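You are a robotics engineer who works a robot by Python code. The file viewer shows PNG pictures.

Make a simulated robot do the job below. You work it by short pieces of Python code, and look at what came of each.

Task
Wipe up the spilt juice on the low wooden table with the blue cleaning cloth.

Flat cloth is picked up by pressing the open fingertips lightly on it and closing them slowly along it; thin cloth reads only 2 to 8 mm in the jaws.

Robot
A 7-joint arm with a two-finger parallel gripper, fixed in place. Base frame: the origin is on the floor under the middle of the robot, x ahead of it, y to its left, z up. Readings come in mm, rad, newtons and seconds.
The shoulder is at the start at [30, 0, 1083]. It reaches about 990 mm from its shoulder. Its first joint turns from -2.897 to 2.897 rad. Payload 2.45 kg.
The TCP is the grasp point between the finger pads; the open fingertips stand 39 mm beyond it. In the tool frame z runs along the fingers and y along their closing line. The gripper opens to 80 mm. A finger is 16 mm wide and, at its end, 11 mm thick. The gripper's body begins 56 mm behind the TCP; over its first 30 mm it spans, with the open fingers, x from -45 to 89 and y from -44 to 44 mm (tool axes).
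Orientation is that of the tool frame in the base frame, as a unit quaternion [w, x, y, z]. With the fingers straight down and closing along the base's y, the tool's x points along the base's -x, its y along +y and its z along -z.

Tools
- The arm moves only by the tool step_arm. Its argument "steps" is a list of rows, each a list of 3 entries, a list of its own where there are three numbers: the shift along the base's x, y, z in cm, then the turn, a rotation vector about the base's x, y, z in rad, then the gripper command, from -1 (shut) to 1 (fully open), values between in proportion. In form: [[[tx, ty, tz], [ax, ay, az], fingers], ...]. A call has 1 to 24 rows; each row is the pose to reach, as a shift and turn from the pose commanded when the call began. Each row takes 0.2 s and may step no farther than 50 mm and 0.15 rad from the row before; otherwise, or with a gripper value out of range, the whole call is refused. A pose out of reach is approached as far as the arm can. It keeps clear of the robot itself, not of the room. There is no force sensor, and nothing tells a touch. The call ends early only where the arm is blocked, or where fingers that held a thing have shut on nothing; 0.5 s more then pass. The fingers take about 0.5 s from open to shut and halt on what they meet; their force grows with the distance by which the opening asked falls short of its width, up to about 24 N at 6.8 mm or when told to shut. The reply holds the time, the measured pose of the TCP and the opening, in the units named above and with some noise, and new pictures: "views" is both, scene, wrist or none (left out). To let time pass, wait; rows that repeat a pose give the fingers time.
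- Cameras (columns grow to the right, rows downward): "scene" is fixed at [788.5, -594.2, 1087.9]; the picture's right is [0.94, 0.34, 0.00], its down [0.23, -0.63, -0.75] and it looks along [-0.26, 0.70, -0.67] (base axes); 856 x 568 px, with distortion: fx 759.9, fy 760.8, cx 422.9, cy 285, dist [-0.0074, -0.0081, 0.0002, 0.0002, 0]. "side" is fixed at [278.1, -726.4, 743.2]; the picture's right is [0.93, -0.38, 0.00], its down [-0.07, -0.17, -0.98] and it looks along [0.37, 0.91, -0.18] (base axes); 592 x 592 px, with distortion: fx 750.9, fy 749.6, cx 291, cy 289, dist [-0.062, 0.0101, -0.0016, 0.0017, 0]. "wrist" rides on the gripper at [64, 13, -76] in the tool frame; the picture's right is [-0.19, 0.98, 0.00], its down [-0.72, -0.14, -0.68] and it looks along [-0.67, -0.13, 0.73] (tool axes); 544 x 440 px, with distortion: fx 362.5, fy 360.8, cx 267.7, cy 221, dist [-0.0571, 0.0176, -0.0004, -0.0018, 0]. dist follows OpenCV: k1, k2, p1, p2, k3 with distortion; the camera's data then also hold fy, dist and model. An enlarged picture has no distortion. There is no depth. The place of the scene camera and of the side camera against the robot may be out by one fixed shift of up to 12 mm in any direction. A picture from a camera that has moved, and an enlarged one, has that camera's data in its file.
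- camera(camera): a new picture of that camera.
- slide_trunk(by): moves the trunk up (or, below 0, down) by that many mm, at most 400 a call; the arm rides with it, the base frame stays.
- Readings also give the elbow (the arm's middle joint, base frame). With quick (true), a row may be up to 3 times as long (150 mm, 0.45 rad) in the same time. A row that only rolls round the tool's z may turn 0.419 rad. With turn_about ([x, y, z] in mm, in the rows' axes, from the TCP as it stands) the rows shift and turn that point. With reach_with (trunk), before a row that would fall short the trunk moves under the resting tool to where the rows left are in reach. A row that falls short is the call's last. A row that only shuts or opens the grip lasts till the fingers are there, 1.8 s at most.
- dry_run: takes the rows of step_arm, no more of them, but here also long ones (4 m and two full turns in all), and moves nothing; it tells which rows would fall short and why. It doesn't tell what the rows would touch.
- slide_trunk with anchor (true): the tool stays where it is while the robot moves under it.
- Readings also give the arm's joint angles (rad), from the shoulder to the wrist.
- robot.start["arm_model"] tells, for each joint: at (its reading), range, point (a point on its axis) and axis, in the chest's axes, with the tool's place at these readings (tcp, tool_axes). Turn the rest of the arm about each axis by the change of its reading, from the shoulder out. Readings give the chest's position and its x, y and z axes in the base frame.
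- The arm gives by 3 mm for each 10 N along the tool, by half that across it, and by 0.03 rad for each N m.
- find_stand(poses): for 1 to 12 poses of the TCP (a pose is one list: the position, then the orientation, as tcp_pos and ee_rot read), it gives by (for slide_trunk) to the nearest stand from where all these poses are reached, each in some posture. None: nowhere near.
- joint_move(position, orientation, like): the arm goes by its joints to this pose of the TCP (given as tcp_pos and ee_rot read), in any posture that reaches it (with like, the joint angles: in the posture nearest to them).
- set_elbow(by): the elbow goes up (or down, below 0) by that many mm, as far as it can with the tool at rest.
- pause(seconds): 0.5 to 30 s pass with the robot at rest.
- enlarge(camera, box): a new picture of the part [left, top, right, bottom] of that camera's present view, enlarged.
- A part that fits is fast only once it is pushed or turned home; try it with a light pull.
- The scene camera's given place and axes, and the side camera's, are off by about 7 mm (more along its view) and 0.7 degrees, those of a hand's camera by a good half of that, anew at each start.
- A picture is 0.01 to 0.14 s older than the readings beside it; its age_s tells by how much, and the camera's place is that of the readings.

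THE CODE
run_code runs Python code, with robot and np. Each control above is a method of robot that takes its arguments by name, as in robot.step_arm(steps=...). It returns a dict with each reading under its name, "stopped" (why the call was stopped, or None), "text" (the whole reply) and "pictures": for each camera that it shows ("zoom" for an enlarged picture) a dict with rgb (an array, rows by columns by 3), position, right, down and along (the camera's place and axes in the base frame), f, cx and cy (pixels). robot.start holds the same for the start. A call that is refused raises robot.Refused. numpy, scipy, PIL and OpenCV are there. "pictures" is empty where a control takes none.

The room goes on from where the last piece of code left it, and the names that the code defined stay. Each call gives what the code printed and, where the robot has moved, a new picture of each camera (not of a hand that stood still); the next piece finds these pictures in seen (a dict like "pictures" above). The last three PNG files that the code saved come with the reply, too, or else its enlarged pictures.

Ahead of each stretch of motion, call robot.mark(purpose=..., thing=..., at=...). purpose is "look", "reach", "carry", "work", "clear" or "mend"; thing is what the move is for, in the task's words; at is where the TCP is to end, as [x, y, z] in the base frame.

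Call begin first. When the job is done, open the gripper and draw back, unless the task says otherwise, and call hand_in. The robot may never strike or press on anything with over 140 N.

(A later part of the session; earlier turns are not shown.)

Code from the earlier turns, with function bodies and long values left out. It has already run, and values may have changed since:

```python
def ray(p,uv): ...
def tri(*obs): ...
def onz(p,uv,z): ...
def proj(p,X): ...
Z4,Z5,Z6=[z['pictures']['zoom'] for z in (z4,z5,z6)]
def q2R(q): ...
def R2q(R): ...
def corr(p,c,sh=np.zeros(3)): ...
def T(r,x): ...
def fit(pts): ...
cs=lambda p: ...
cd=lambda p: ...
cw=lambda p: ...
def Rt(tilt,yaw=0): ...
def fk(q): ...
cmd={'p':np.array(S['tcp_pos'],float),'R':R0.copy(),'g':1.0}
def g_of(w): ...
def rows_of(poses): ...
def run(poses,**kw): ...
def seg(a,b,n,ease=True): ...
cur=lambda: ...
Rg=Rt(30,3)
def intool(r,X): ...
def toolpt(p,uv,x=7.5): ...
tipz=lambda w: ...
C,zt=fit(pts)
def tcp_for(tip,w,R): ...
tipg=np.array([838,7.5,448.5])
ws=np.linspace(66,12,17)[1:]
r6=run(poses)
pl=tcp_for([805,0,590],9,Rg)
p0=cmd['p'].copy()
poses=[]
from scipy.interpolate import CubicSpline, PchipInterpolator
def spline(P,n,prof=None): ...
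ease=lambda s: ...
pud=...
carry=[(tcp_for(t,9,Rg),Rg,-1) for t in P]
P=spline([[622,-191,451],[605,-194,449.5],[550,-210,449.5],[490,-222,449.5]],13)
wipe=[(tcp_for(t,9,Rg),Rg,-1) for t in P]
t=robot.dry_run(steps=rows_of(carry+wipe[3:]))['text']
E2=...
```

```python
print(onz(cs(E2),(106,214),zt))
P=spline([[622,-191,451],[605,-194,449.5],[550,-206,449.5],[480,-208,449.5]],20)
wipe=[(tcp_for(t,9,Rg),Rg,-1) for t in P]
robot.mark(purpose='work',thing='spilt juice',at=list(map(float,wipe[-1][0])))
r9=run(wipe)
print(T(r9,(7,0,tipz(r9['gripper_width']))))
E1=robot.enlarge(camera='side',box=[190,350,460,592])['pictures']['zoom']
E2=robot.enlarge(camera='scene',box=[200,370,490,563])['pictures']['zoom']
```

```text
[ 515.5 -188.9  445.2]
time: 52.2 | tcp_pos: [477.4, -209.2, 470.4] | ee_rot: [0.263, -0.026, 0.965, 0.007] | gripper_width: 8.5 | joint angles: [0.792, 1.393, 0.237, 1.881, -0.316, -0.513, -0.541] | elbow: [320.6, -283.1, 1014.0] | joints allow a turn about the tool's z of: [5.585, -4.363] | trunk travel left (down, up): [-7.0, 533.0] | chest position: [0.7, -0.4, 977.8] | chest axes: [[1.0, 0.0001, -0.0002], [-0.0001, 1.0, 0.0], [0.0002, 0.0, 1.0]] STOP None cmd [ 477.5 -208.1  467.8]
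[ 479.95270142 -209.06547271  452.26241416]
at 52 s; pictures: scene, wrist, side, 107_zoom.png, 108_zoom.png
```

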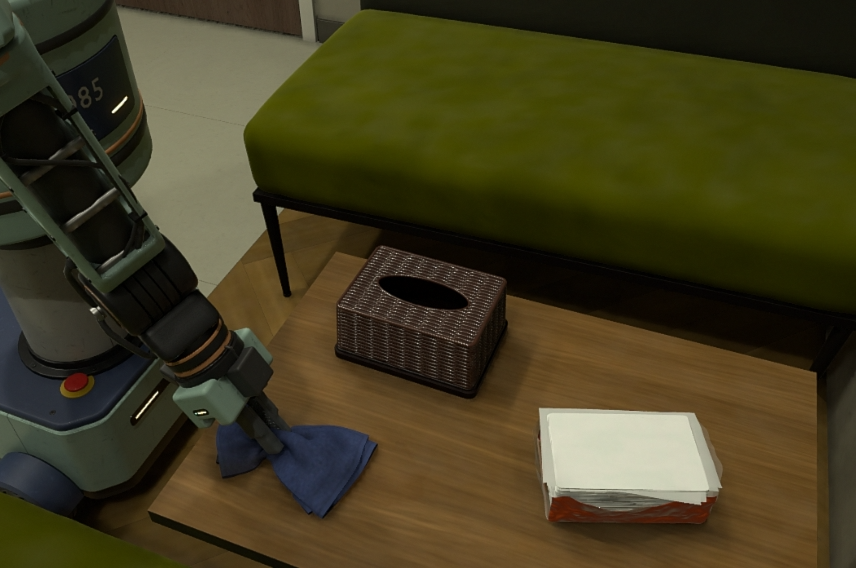

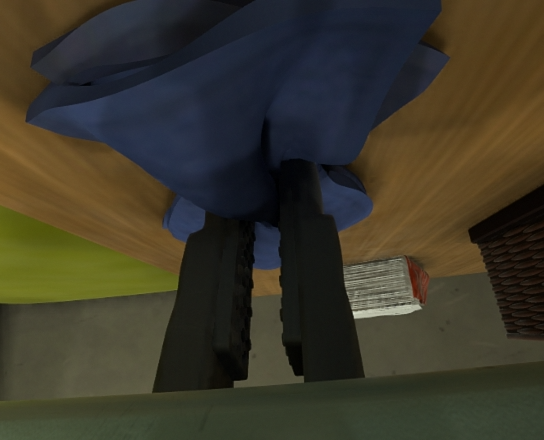

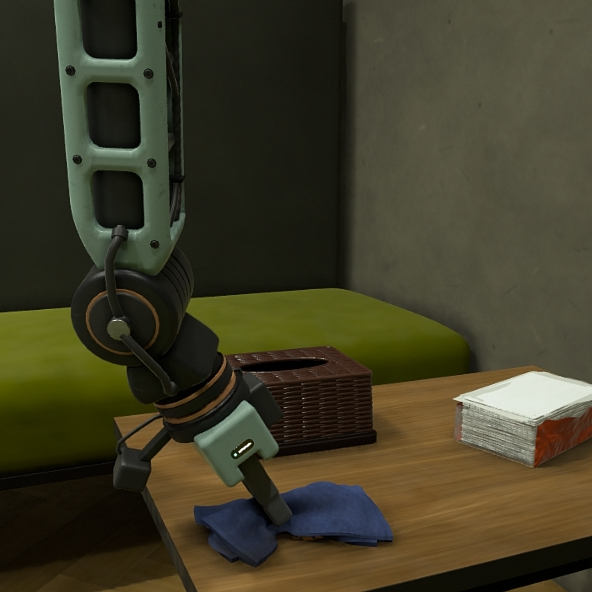

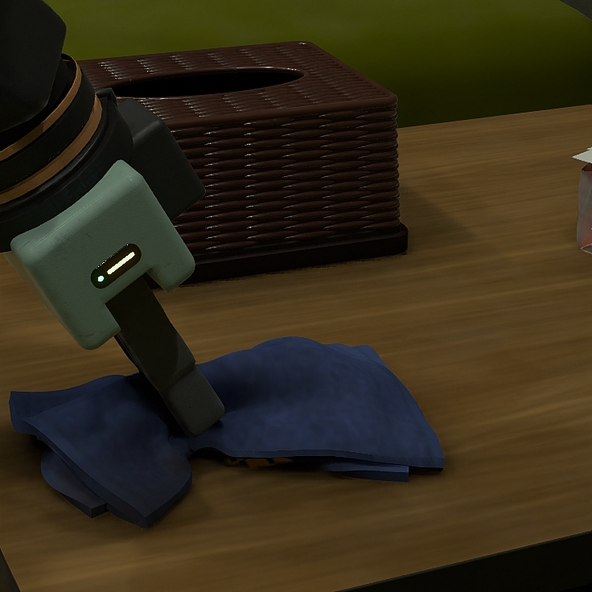

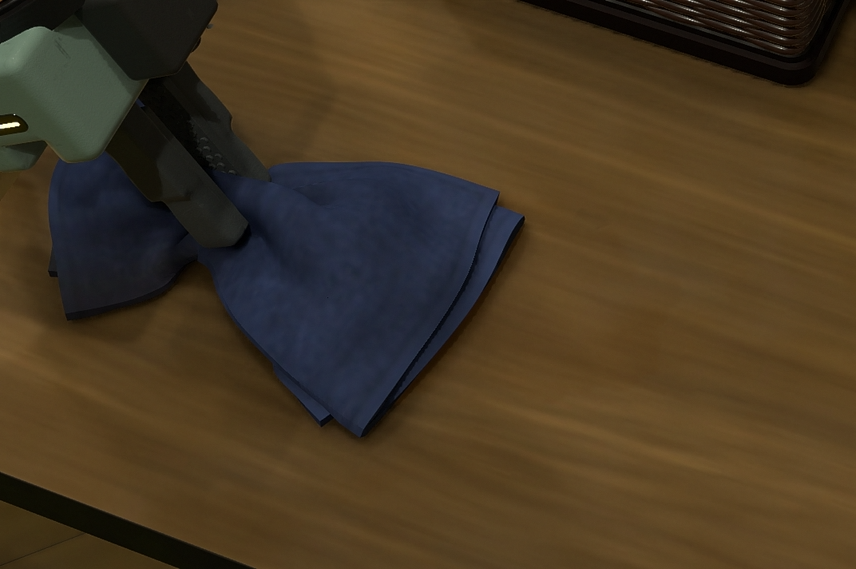

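```python
F1=robot.enlarge(camera='side',box=[260,490,360,590])['pictures']['zoom']
print(onz(cd(E1),(255,464),zt))
```

```text
[ 498.4 -235.9  445.2]
at 52 s; pictures: 110_zoom.png
```

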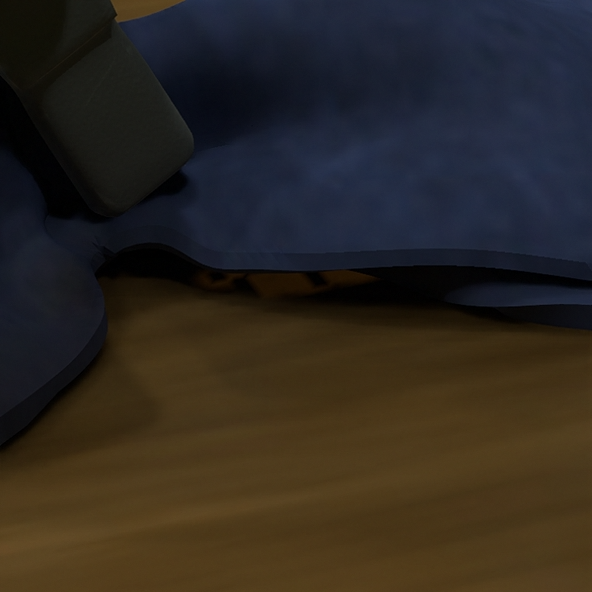

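```python
P=spline([[480,-208,449.5],[484,-207,490],[515,-198,545],[570,-180,585]],9,ease)
lift=[(tcp_for(t,9,Rg),Rg,-1) for t in P]
robot.mark(purpose='carry',thing='blue cleaning cloth',at=list(map(float,lift[-1][0])))
r10=run(lift)
E1=robot.enlarge(camera='side',box=[170,300,462,592])['pictures']['zoom']
E2=robot.enlarge(camera='scene',box=[170,370,470,568])['pictures']['zoom']
```

```text
time: 54.8 | tcp_pos: [566.8, -180.8, 601.6] | ee_rot: [0.259, -0.025, 0.965, 0.007] | gripper_width: 8.5 | joint angles: [0.649, 1.089, 0.29, 1.922, -0.138, -0.293, -0.482] | elbow: [339.7, -220.9, 1134.0] | joints allow a turn about the tool's z of: [5.585, -4.712] | trunk travel left (down, up): [-7.0, 533.0] | chest position: [0.8, -0.5, 978.1] | chest axes: [[1.0, 0.0001, -0.0003], [-0.0001, 1.0, 0.0001], [0.0003, -0.0001, 1.0]] STOP None cmd [ 567.5 -180.1  603.3]
at 55 s; pictures: scene, wrist, side, 112_zoom.png, 113_zoom.png
```

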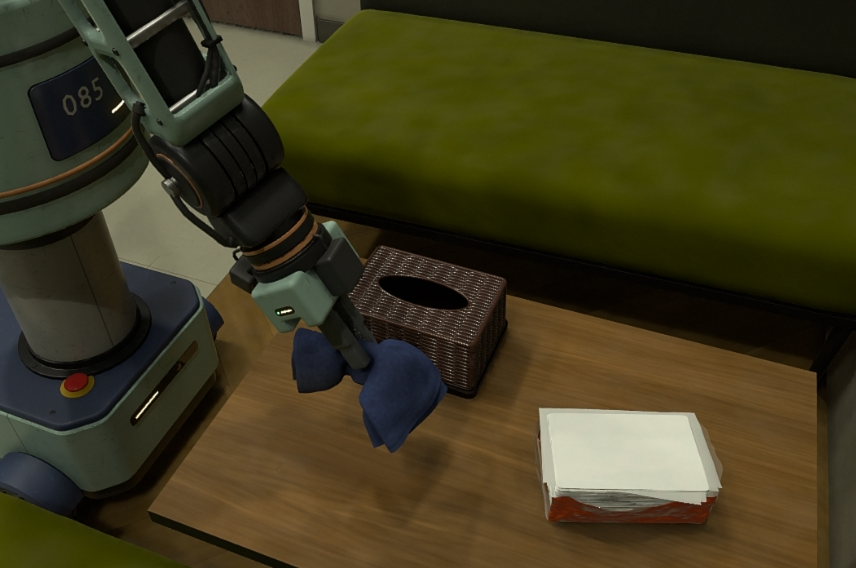

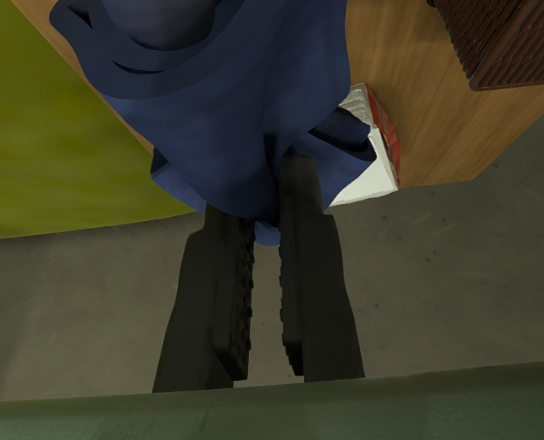

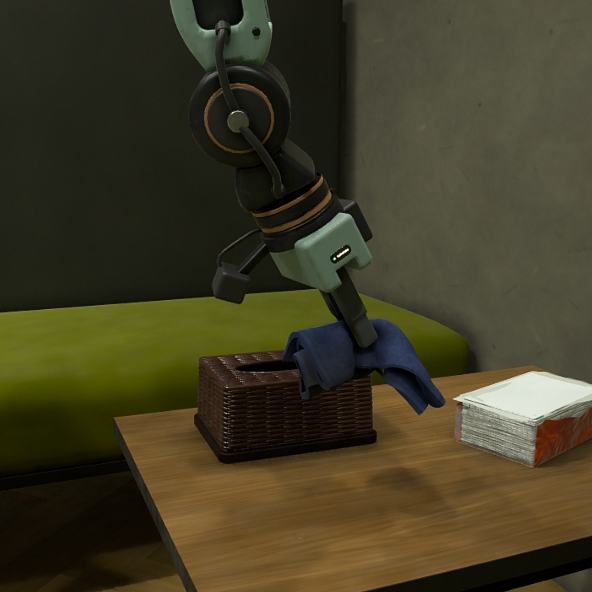

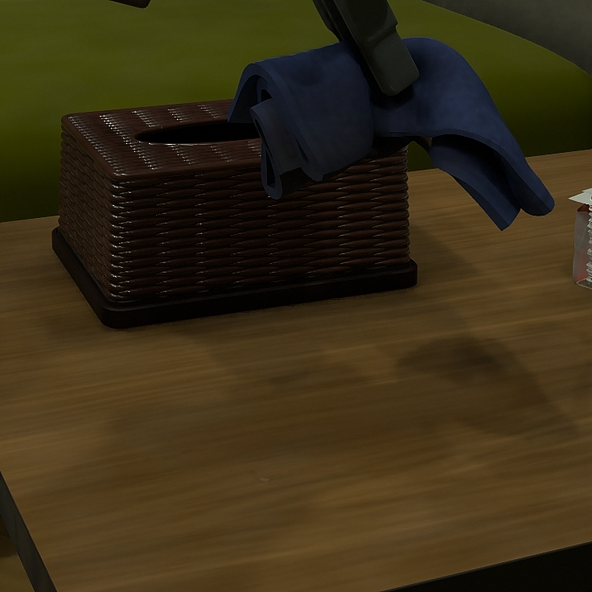

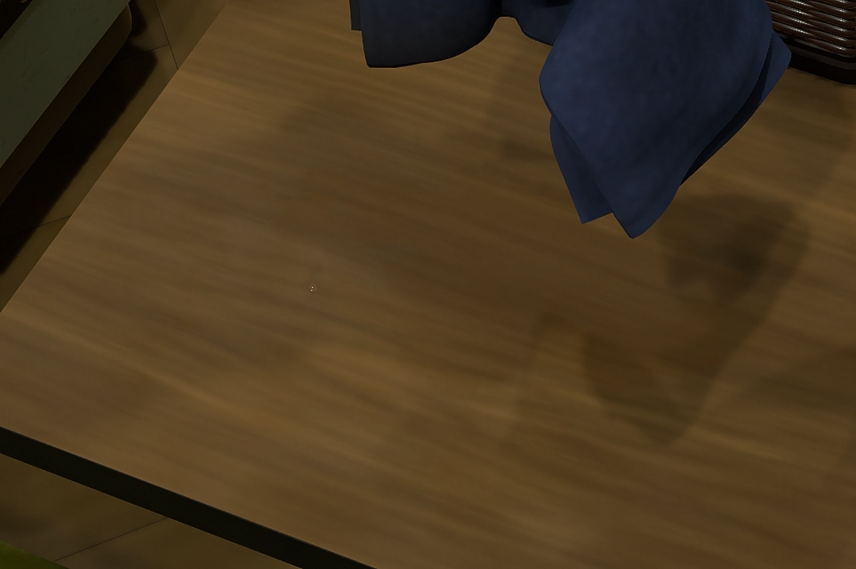

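```python
print(onz(cs(E2),(312,288),zt),onz(cd(E1),(264,479),zt))
G1=robot.enlarge(camera='scene',box=[210,425,350,518])['pictures']['zoom']
G2=robot.enlarge(camera='scene',box=[310,440,450,533])['pictures']['zoom']
G3=robot.enlarge(camera='side',box=[250,485,350,585])['pictures']['zoom']
```

```text
[ 496.7 -232.1  445.2] [ 494.5 -232.6  445.2]
at 55 s; pictures: 115_zoom.png, 116_zoom.png, 117_zoom.png
```

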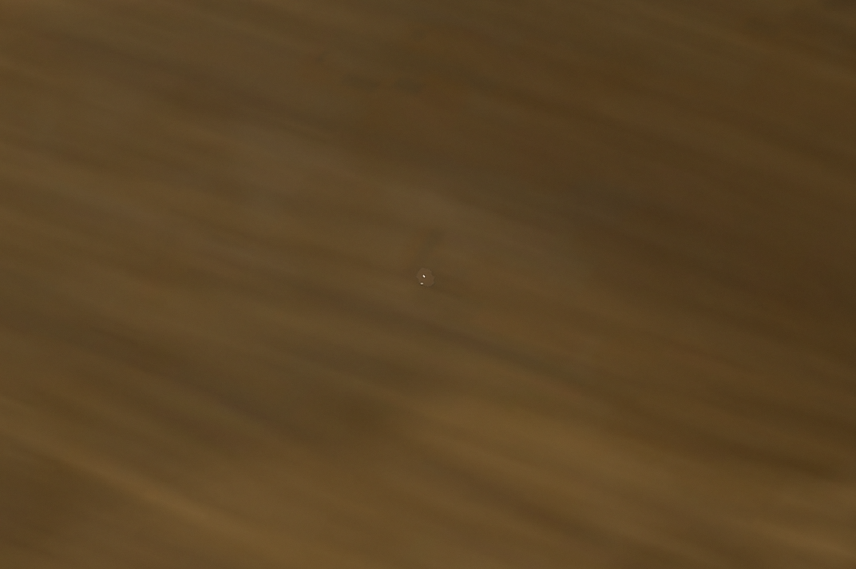

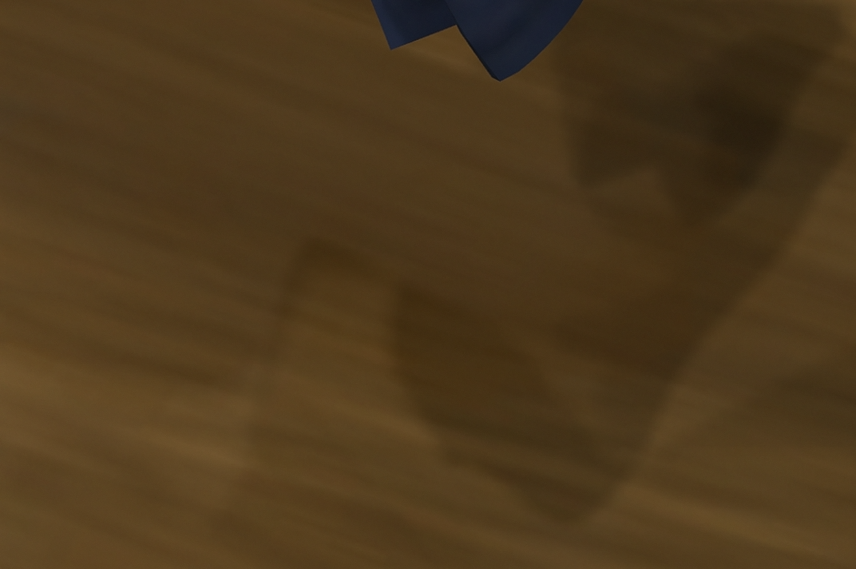

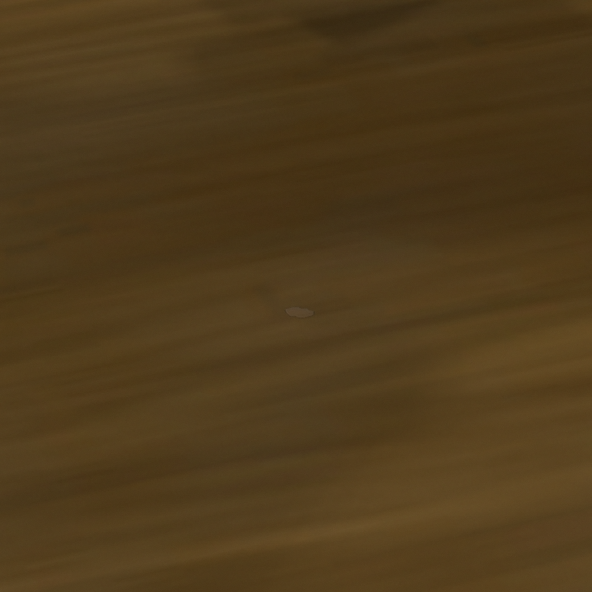

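```python
P=spline([[570,-180,585],[560,-218,525],[545,-230,475],[528,-231,451]],8,ease)
P2=spline([[528,-231,451],[515,-231,449.5],[474,-231,449.5]],7)
P3=spline([[474,-231,449.5],[479,-229,490],[515,-210,545],[570,-180,585]],9,ease)
a=[(tcp_for(t,9,Rg),Rg,-1) for t in np.r_[P,P2]]
b=[(tcp_for(t,9,Rg),Rg,-1) for t in P3]
t=robot.dry_run(steps=rows_of(a+b))['text'];print(t)
if t.startswith('every'):
    robot.mark(purpose='work',thing='spilt juice',at=list(map(float,a[-1][0])))
    r11=run(a)
    robot.mark(purpose='carry',thing='blue cleaning cloth',at=list(map(float,b[-1][0])))
    r12=run(b)
    E1=robot.enlarge(camera='side',box=[150,372,370,592])['pictures']['zoom']
    E2=robot.enlarge(camera='scene',box=[150,370,450,568])['pictures']['zoom']
    G1=robot.enlarge(camera='scene',box=[190,425,340,525])['pictures']['zoom']
```

```text
every row is in reach
time: 58.3 | tcp_pos: [473.3, -231.3, 470.4] | ee_rot: [0.264, -0.027, 0.964, 0.006] | gripper_width: 8.5 | joint angles: [0.866, 1.393, 0.262, 1.868, -0.346, -0.476, -0.579] | elbow: [300.6, -305.4, 1011.4] | joints allow a turn about the tool's z of: [5.585, -4.189] | trunk travel left (down, up): [-7.0, 533.0] | chest position: [0.1, -0.8, 977.2] | chest axes: [[1.0, 0.0001, -0.0001], [-0.0001, 1.0, 0.0], [0.0001, 0.0, 1.0]] STOP None cmd [ 471.5 -231.1  467.8]
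time: 60.5 | tcp_pos: [567.7, -181.0, 601.8] | ee_rot: [0.259, -0.024, 0.966, 0.006] | gripper_width: 8.5 | joint angles: [0.653, 1.087, 0.291, 1.918, -0.138, -0.288, -0.483] | elbow: [337.0, -216.4, 1131.0] | joints allow a turn about the tool's z of: [5.585, -4.712] | trunk travel left (down, up): [-7.0, 533.0] | chest position: [0.3, -0.8, 977.2] | chest axes: [[1.0, 0.0, -0.0003], [0.0, 1.0, 0.0], [0.0003, 0.0, 1.0]] STOP None cmd [ 567.5 -180.1  603.3]
at 61 s; pictures: scene, wrist, side, 121_zoom.png, 122_zoom.png, 123_zoom.png
```

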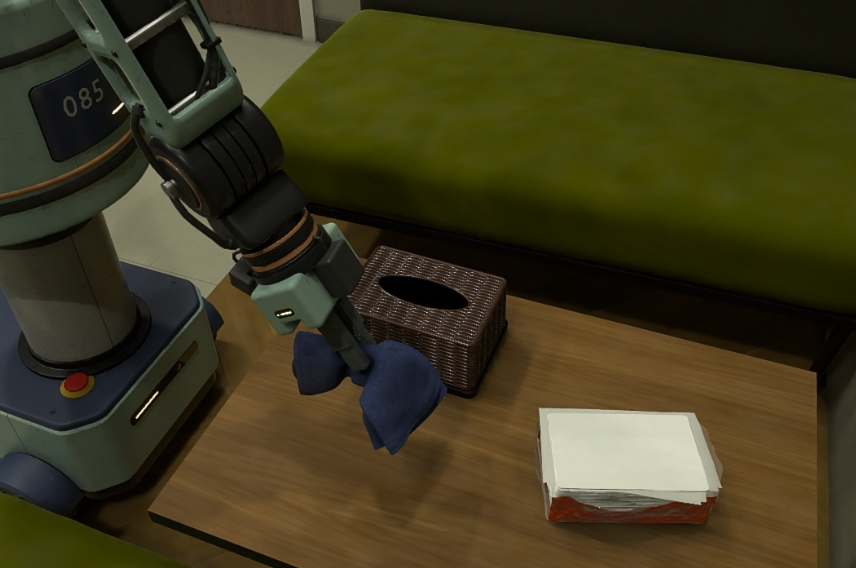

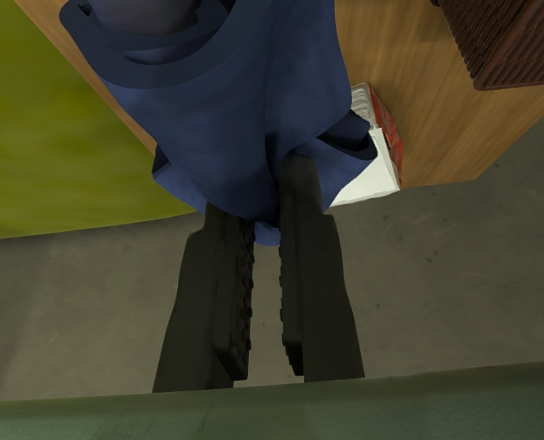

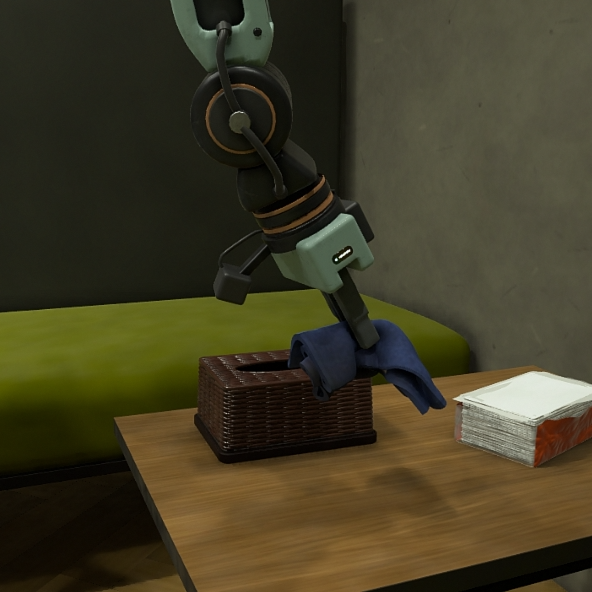

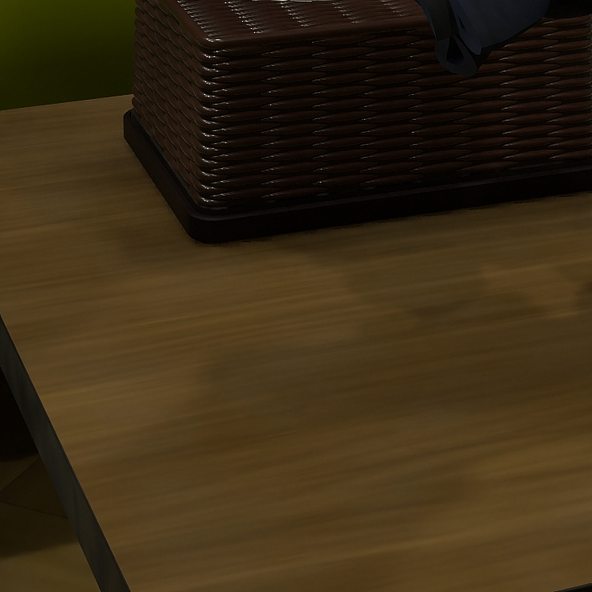

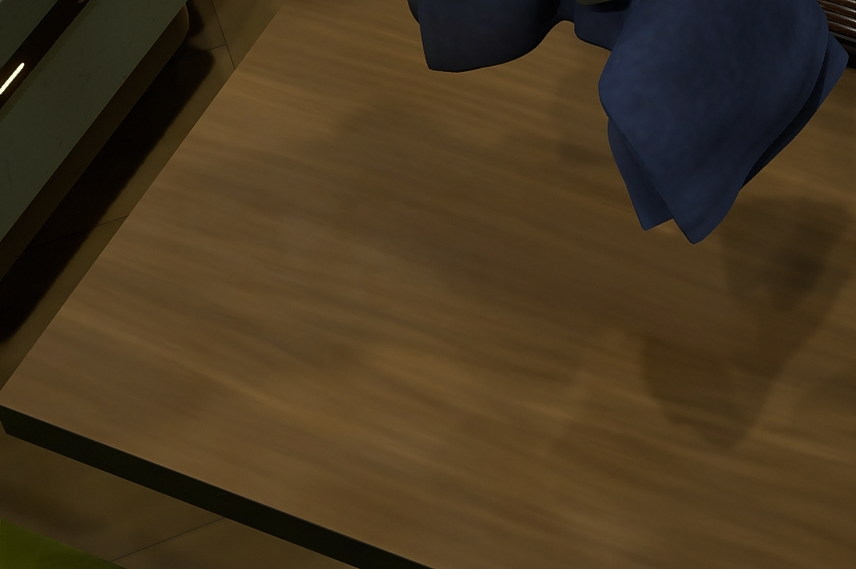

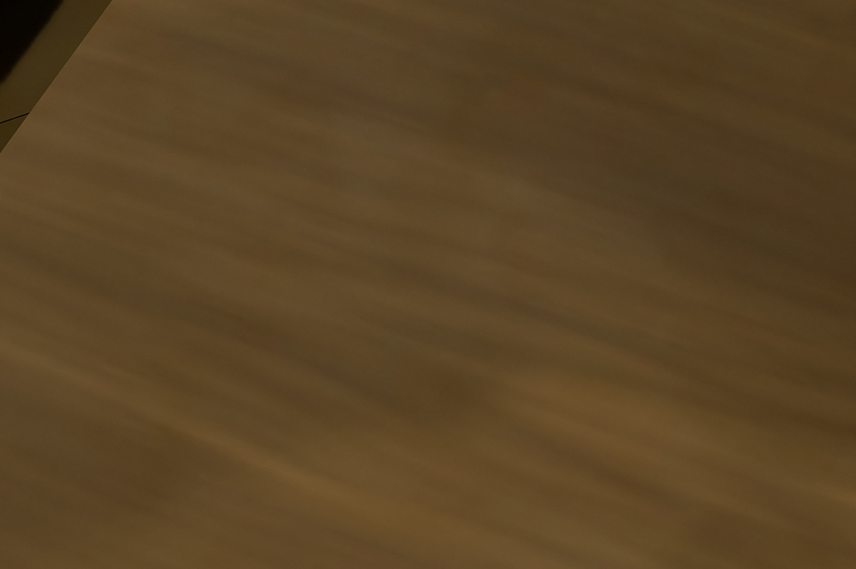

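```python
P=spline([[570,-180,585],[700,-100,600],[830,5,575],[854,13,515],[837,13,455]],16,ease)
a=[(tcp_for(t,9,Rg),Rg,-1) for t in P]
t=robot.dry_run(steps=rows_of(a))['text'];print(t)
if t.startswith('every'):
    robot.mark(purpose='carry',thing='blue cleaning cloth',at=list(map(float,a[-1][0])))
    r13=run(a)
```

```text
every row is in reach
time: 64.3 | tcp_pos: [833.8, 12.3, 475.9] | ee_rot: [0.26, -0.024, 0.965, 0.006] | gripper_width: 8.5 | joint angles: [-0.028, 1.747, -0.061, 0.538, 0.178, 0.333, -0.15] | elbow: [426.2, 11.2, 866.6] | joints allow a turn about the tool's z of: [3.491, -3.316] | trunk travel left (down, up): [-7.0, 533.0] | chest position: [0.2, -0.8, 977.2] | chest axes: [[1.0, 0.0001, -0.0003], [-0.0001, 1.0, 0.0], [0.0003, 0.0, 1.0]] STOP None cmd [834.5  12.9 473.3]
at 64 s; pictures: scene, wrist, side
```

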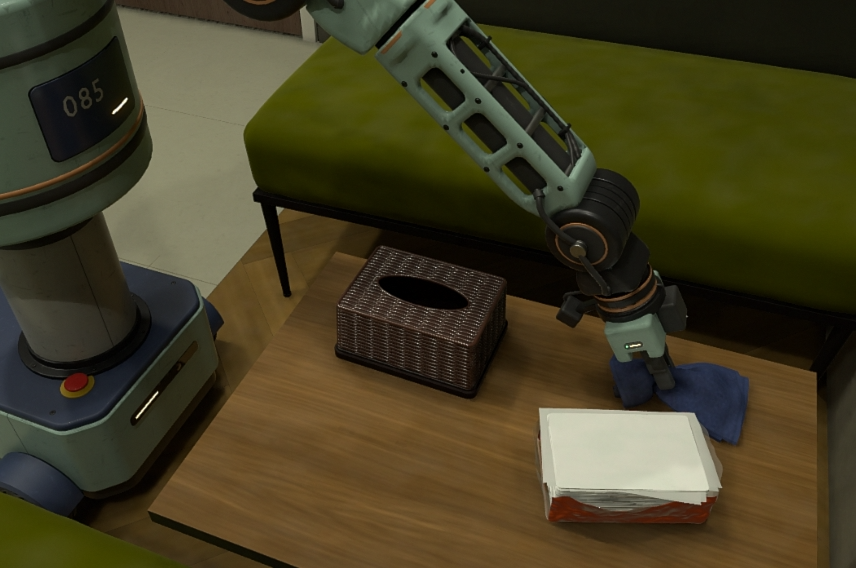

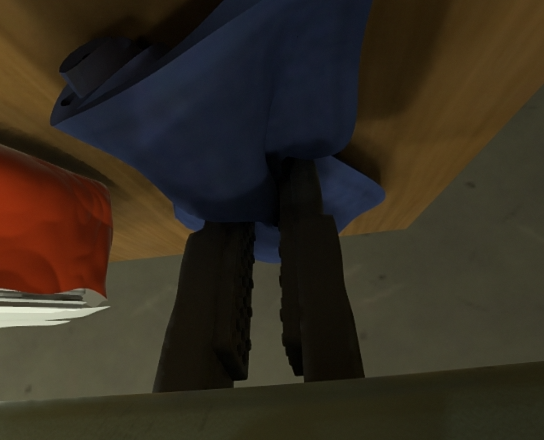

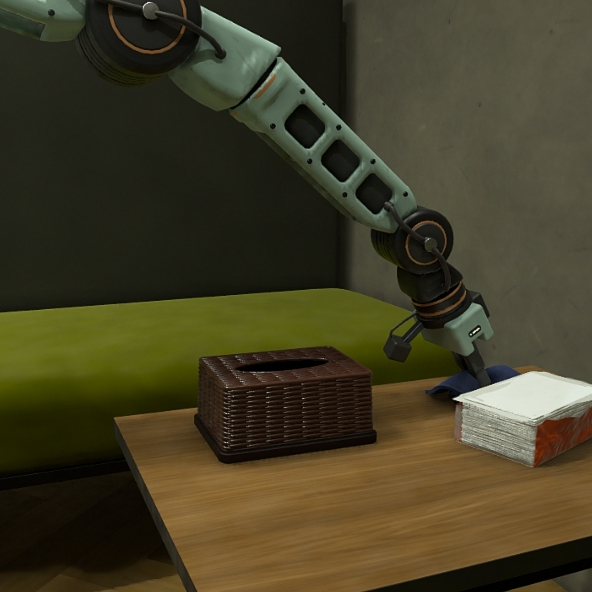

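```python
t0=np.array([837,13,454.])
a=[(tcp_for(t0,w,Rg),Rg,g_of(w)) for w in (19,30,42,54,66)]
P=spline([t0,[832,13,500],[790,13,610]],8,ease)
a+=[(tcp_for(t,w,Rg),Rg,g_of(w)) for t,w in zip(P,(66,66,66,72,80,80,80,80))]
robot.mark(purpose='clear',thing='blue cleaning cloth',at=list(map(float,a[-1][0])))
r14=run(a)
E1=robot.enlarge(camera='scene',box=[500,300,830,530])
E2=robot.enlarge(camera='scene',box=[230,380,530,568])
E3=robot.enlarge(camera='side',box=[250,340,530,592])
```

```text
time: 67.8 | tcp_pos: [773.7, 12.5, 646.5] | ee_rot: [0.26, -0.026, 0.965, 0.006] | gripper_width: 80.1 | joint angles: [-0.009, 1.162, 0.003, 1.34, 0.162, 0.112, -0.201] | elbow: [419.8, 4.1, 1098.9] | joints allow a turn about the tool's z of: [4.014, -4.014] | trunk travel left (down, up): [-7.0, 533.0] | chest position: [0.3, -0.8, 977.2] | chest axes: [[1.0, 0.0001, -0.0004], [-0.0001, 1.0, 0.0], [0.0004, 0.0, 1.0]] STOP None cmd [776.6  12.3 647.3]
at 68 s; pictures: scene, wrist, side, 129_zoom.png, 130_zoom.png, 131_zoom.png
```

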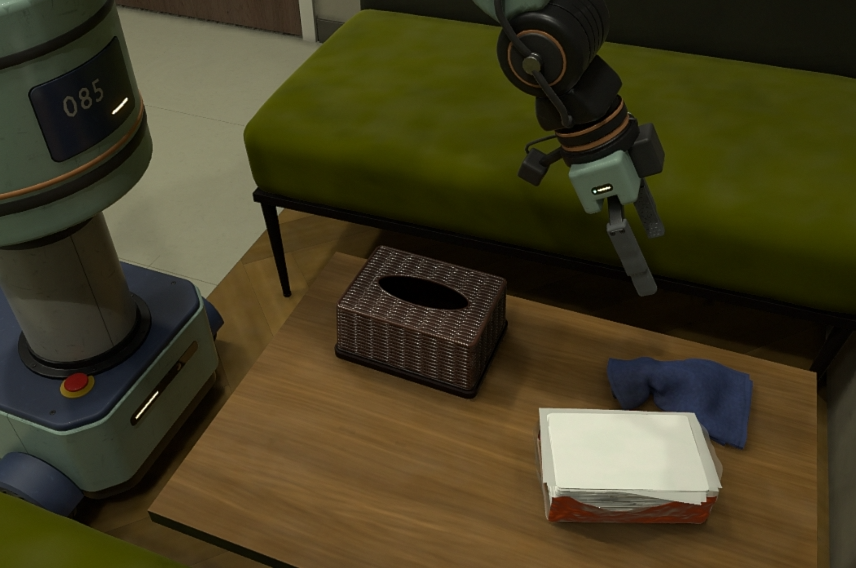

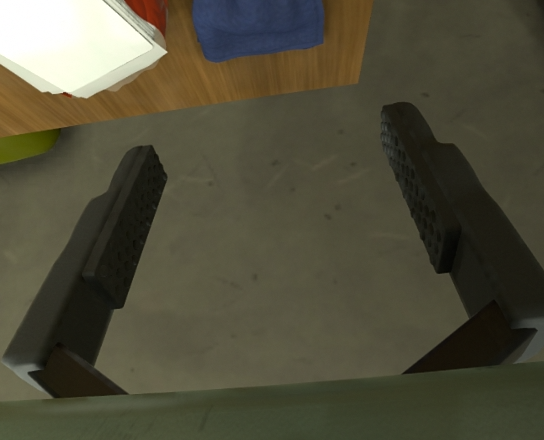

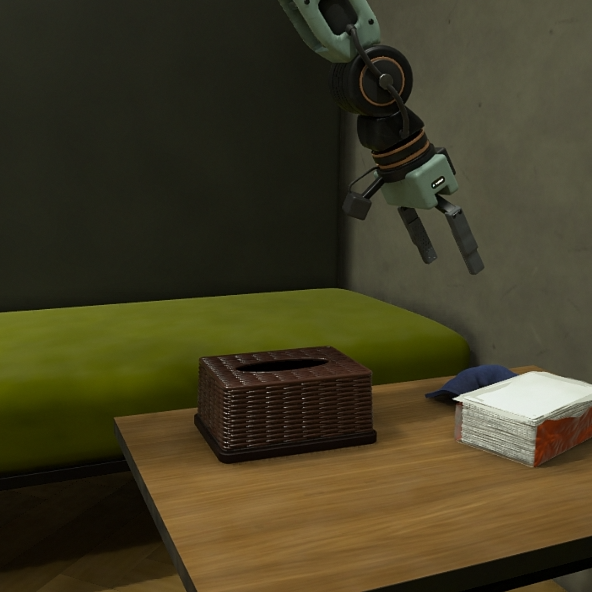

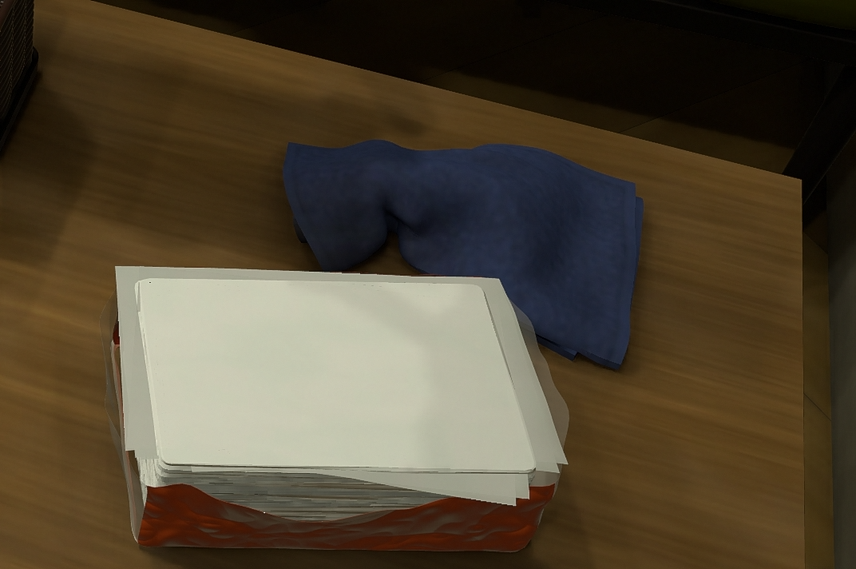

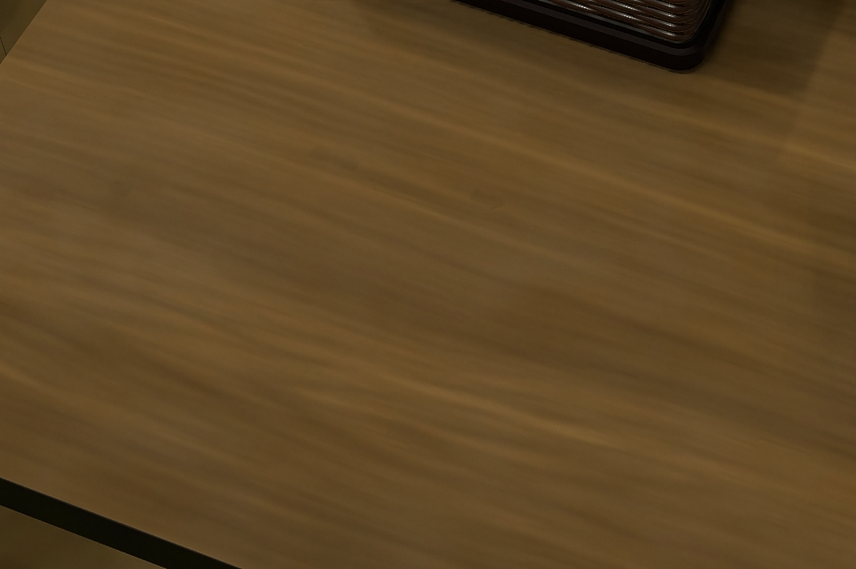

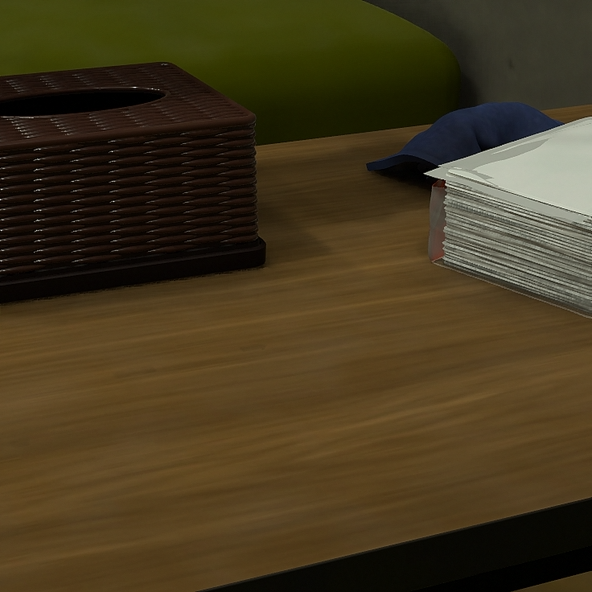

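Request:
hand_in()

```text
Handed in.
```

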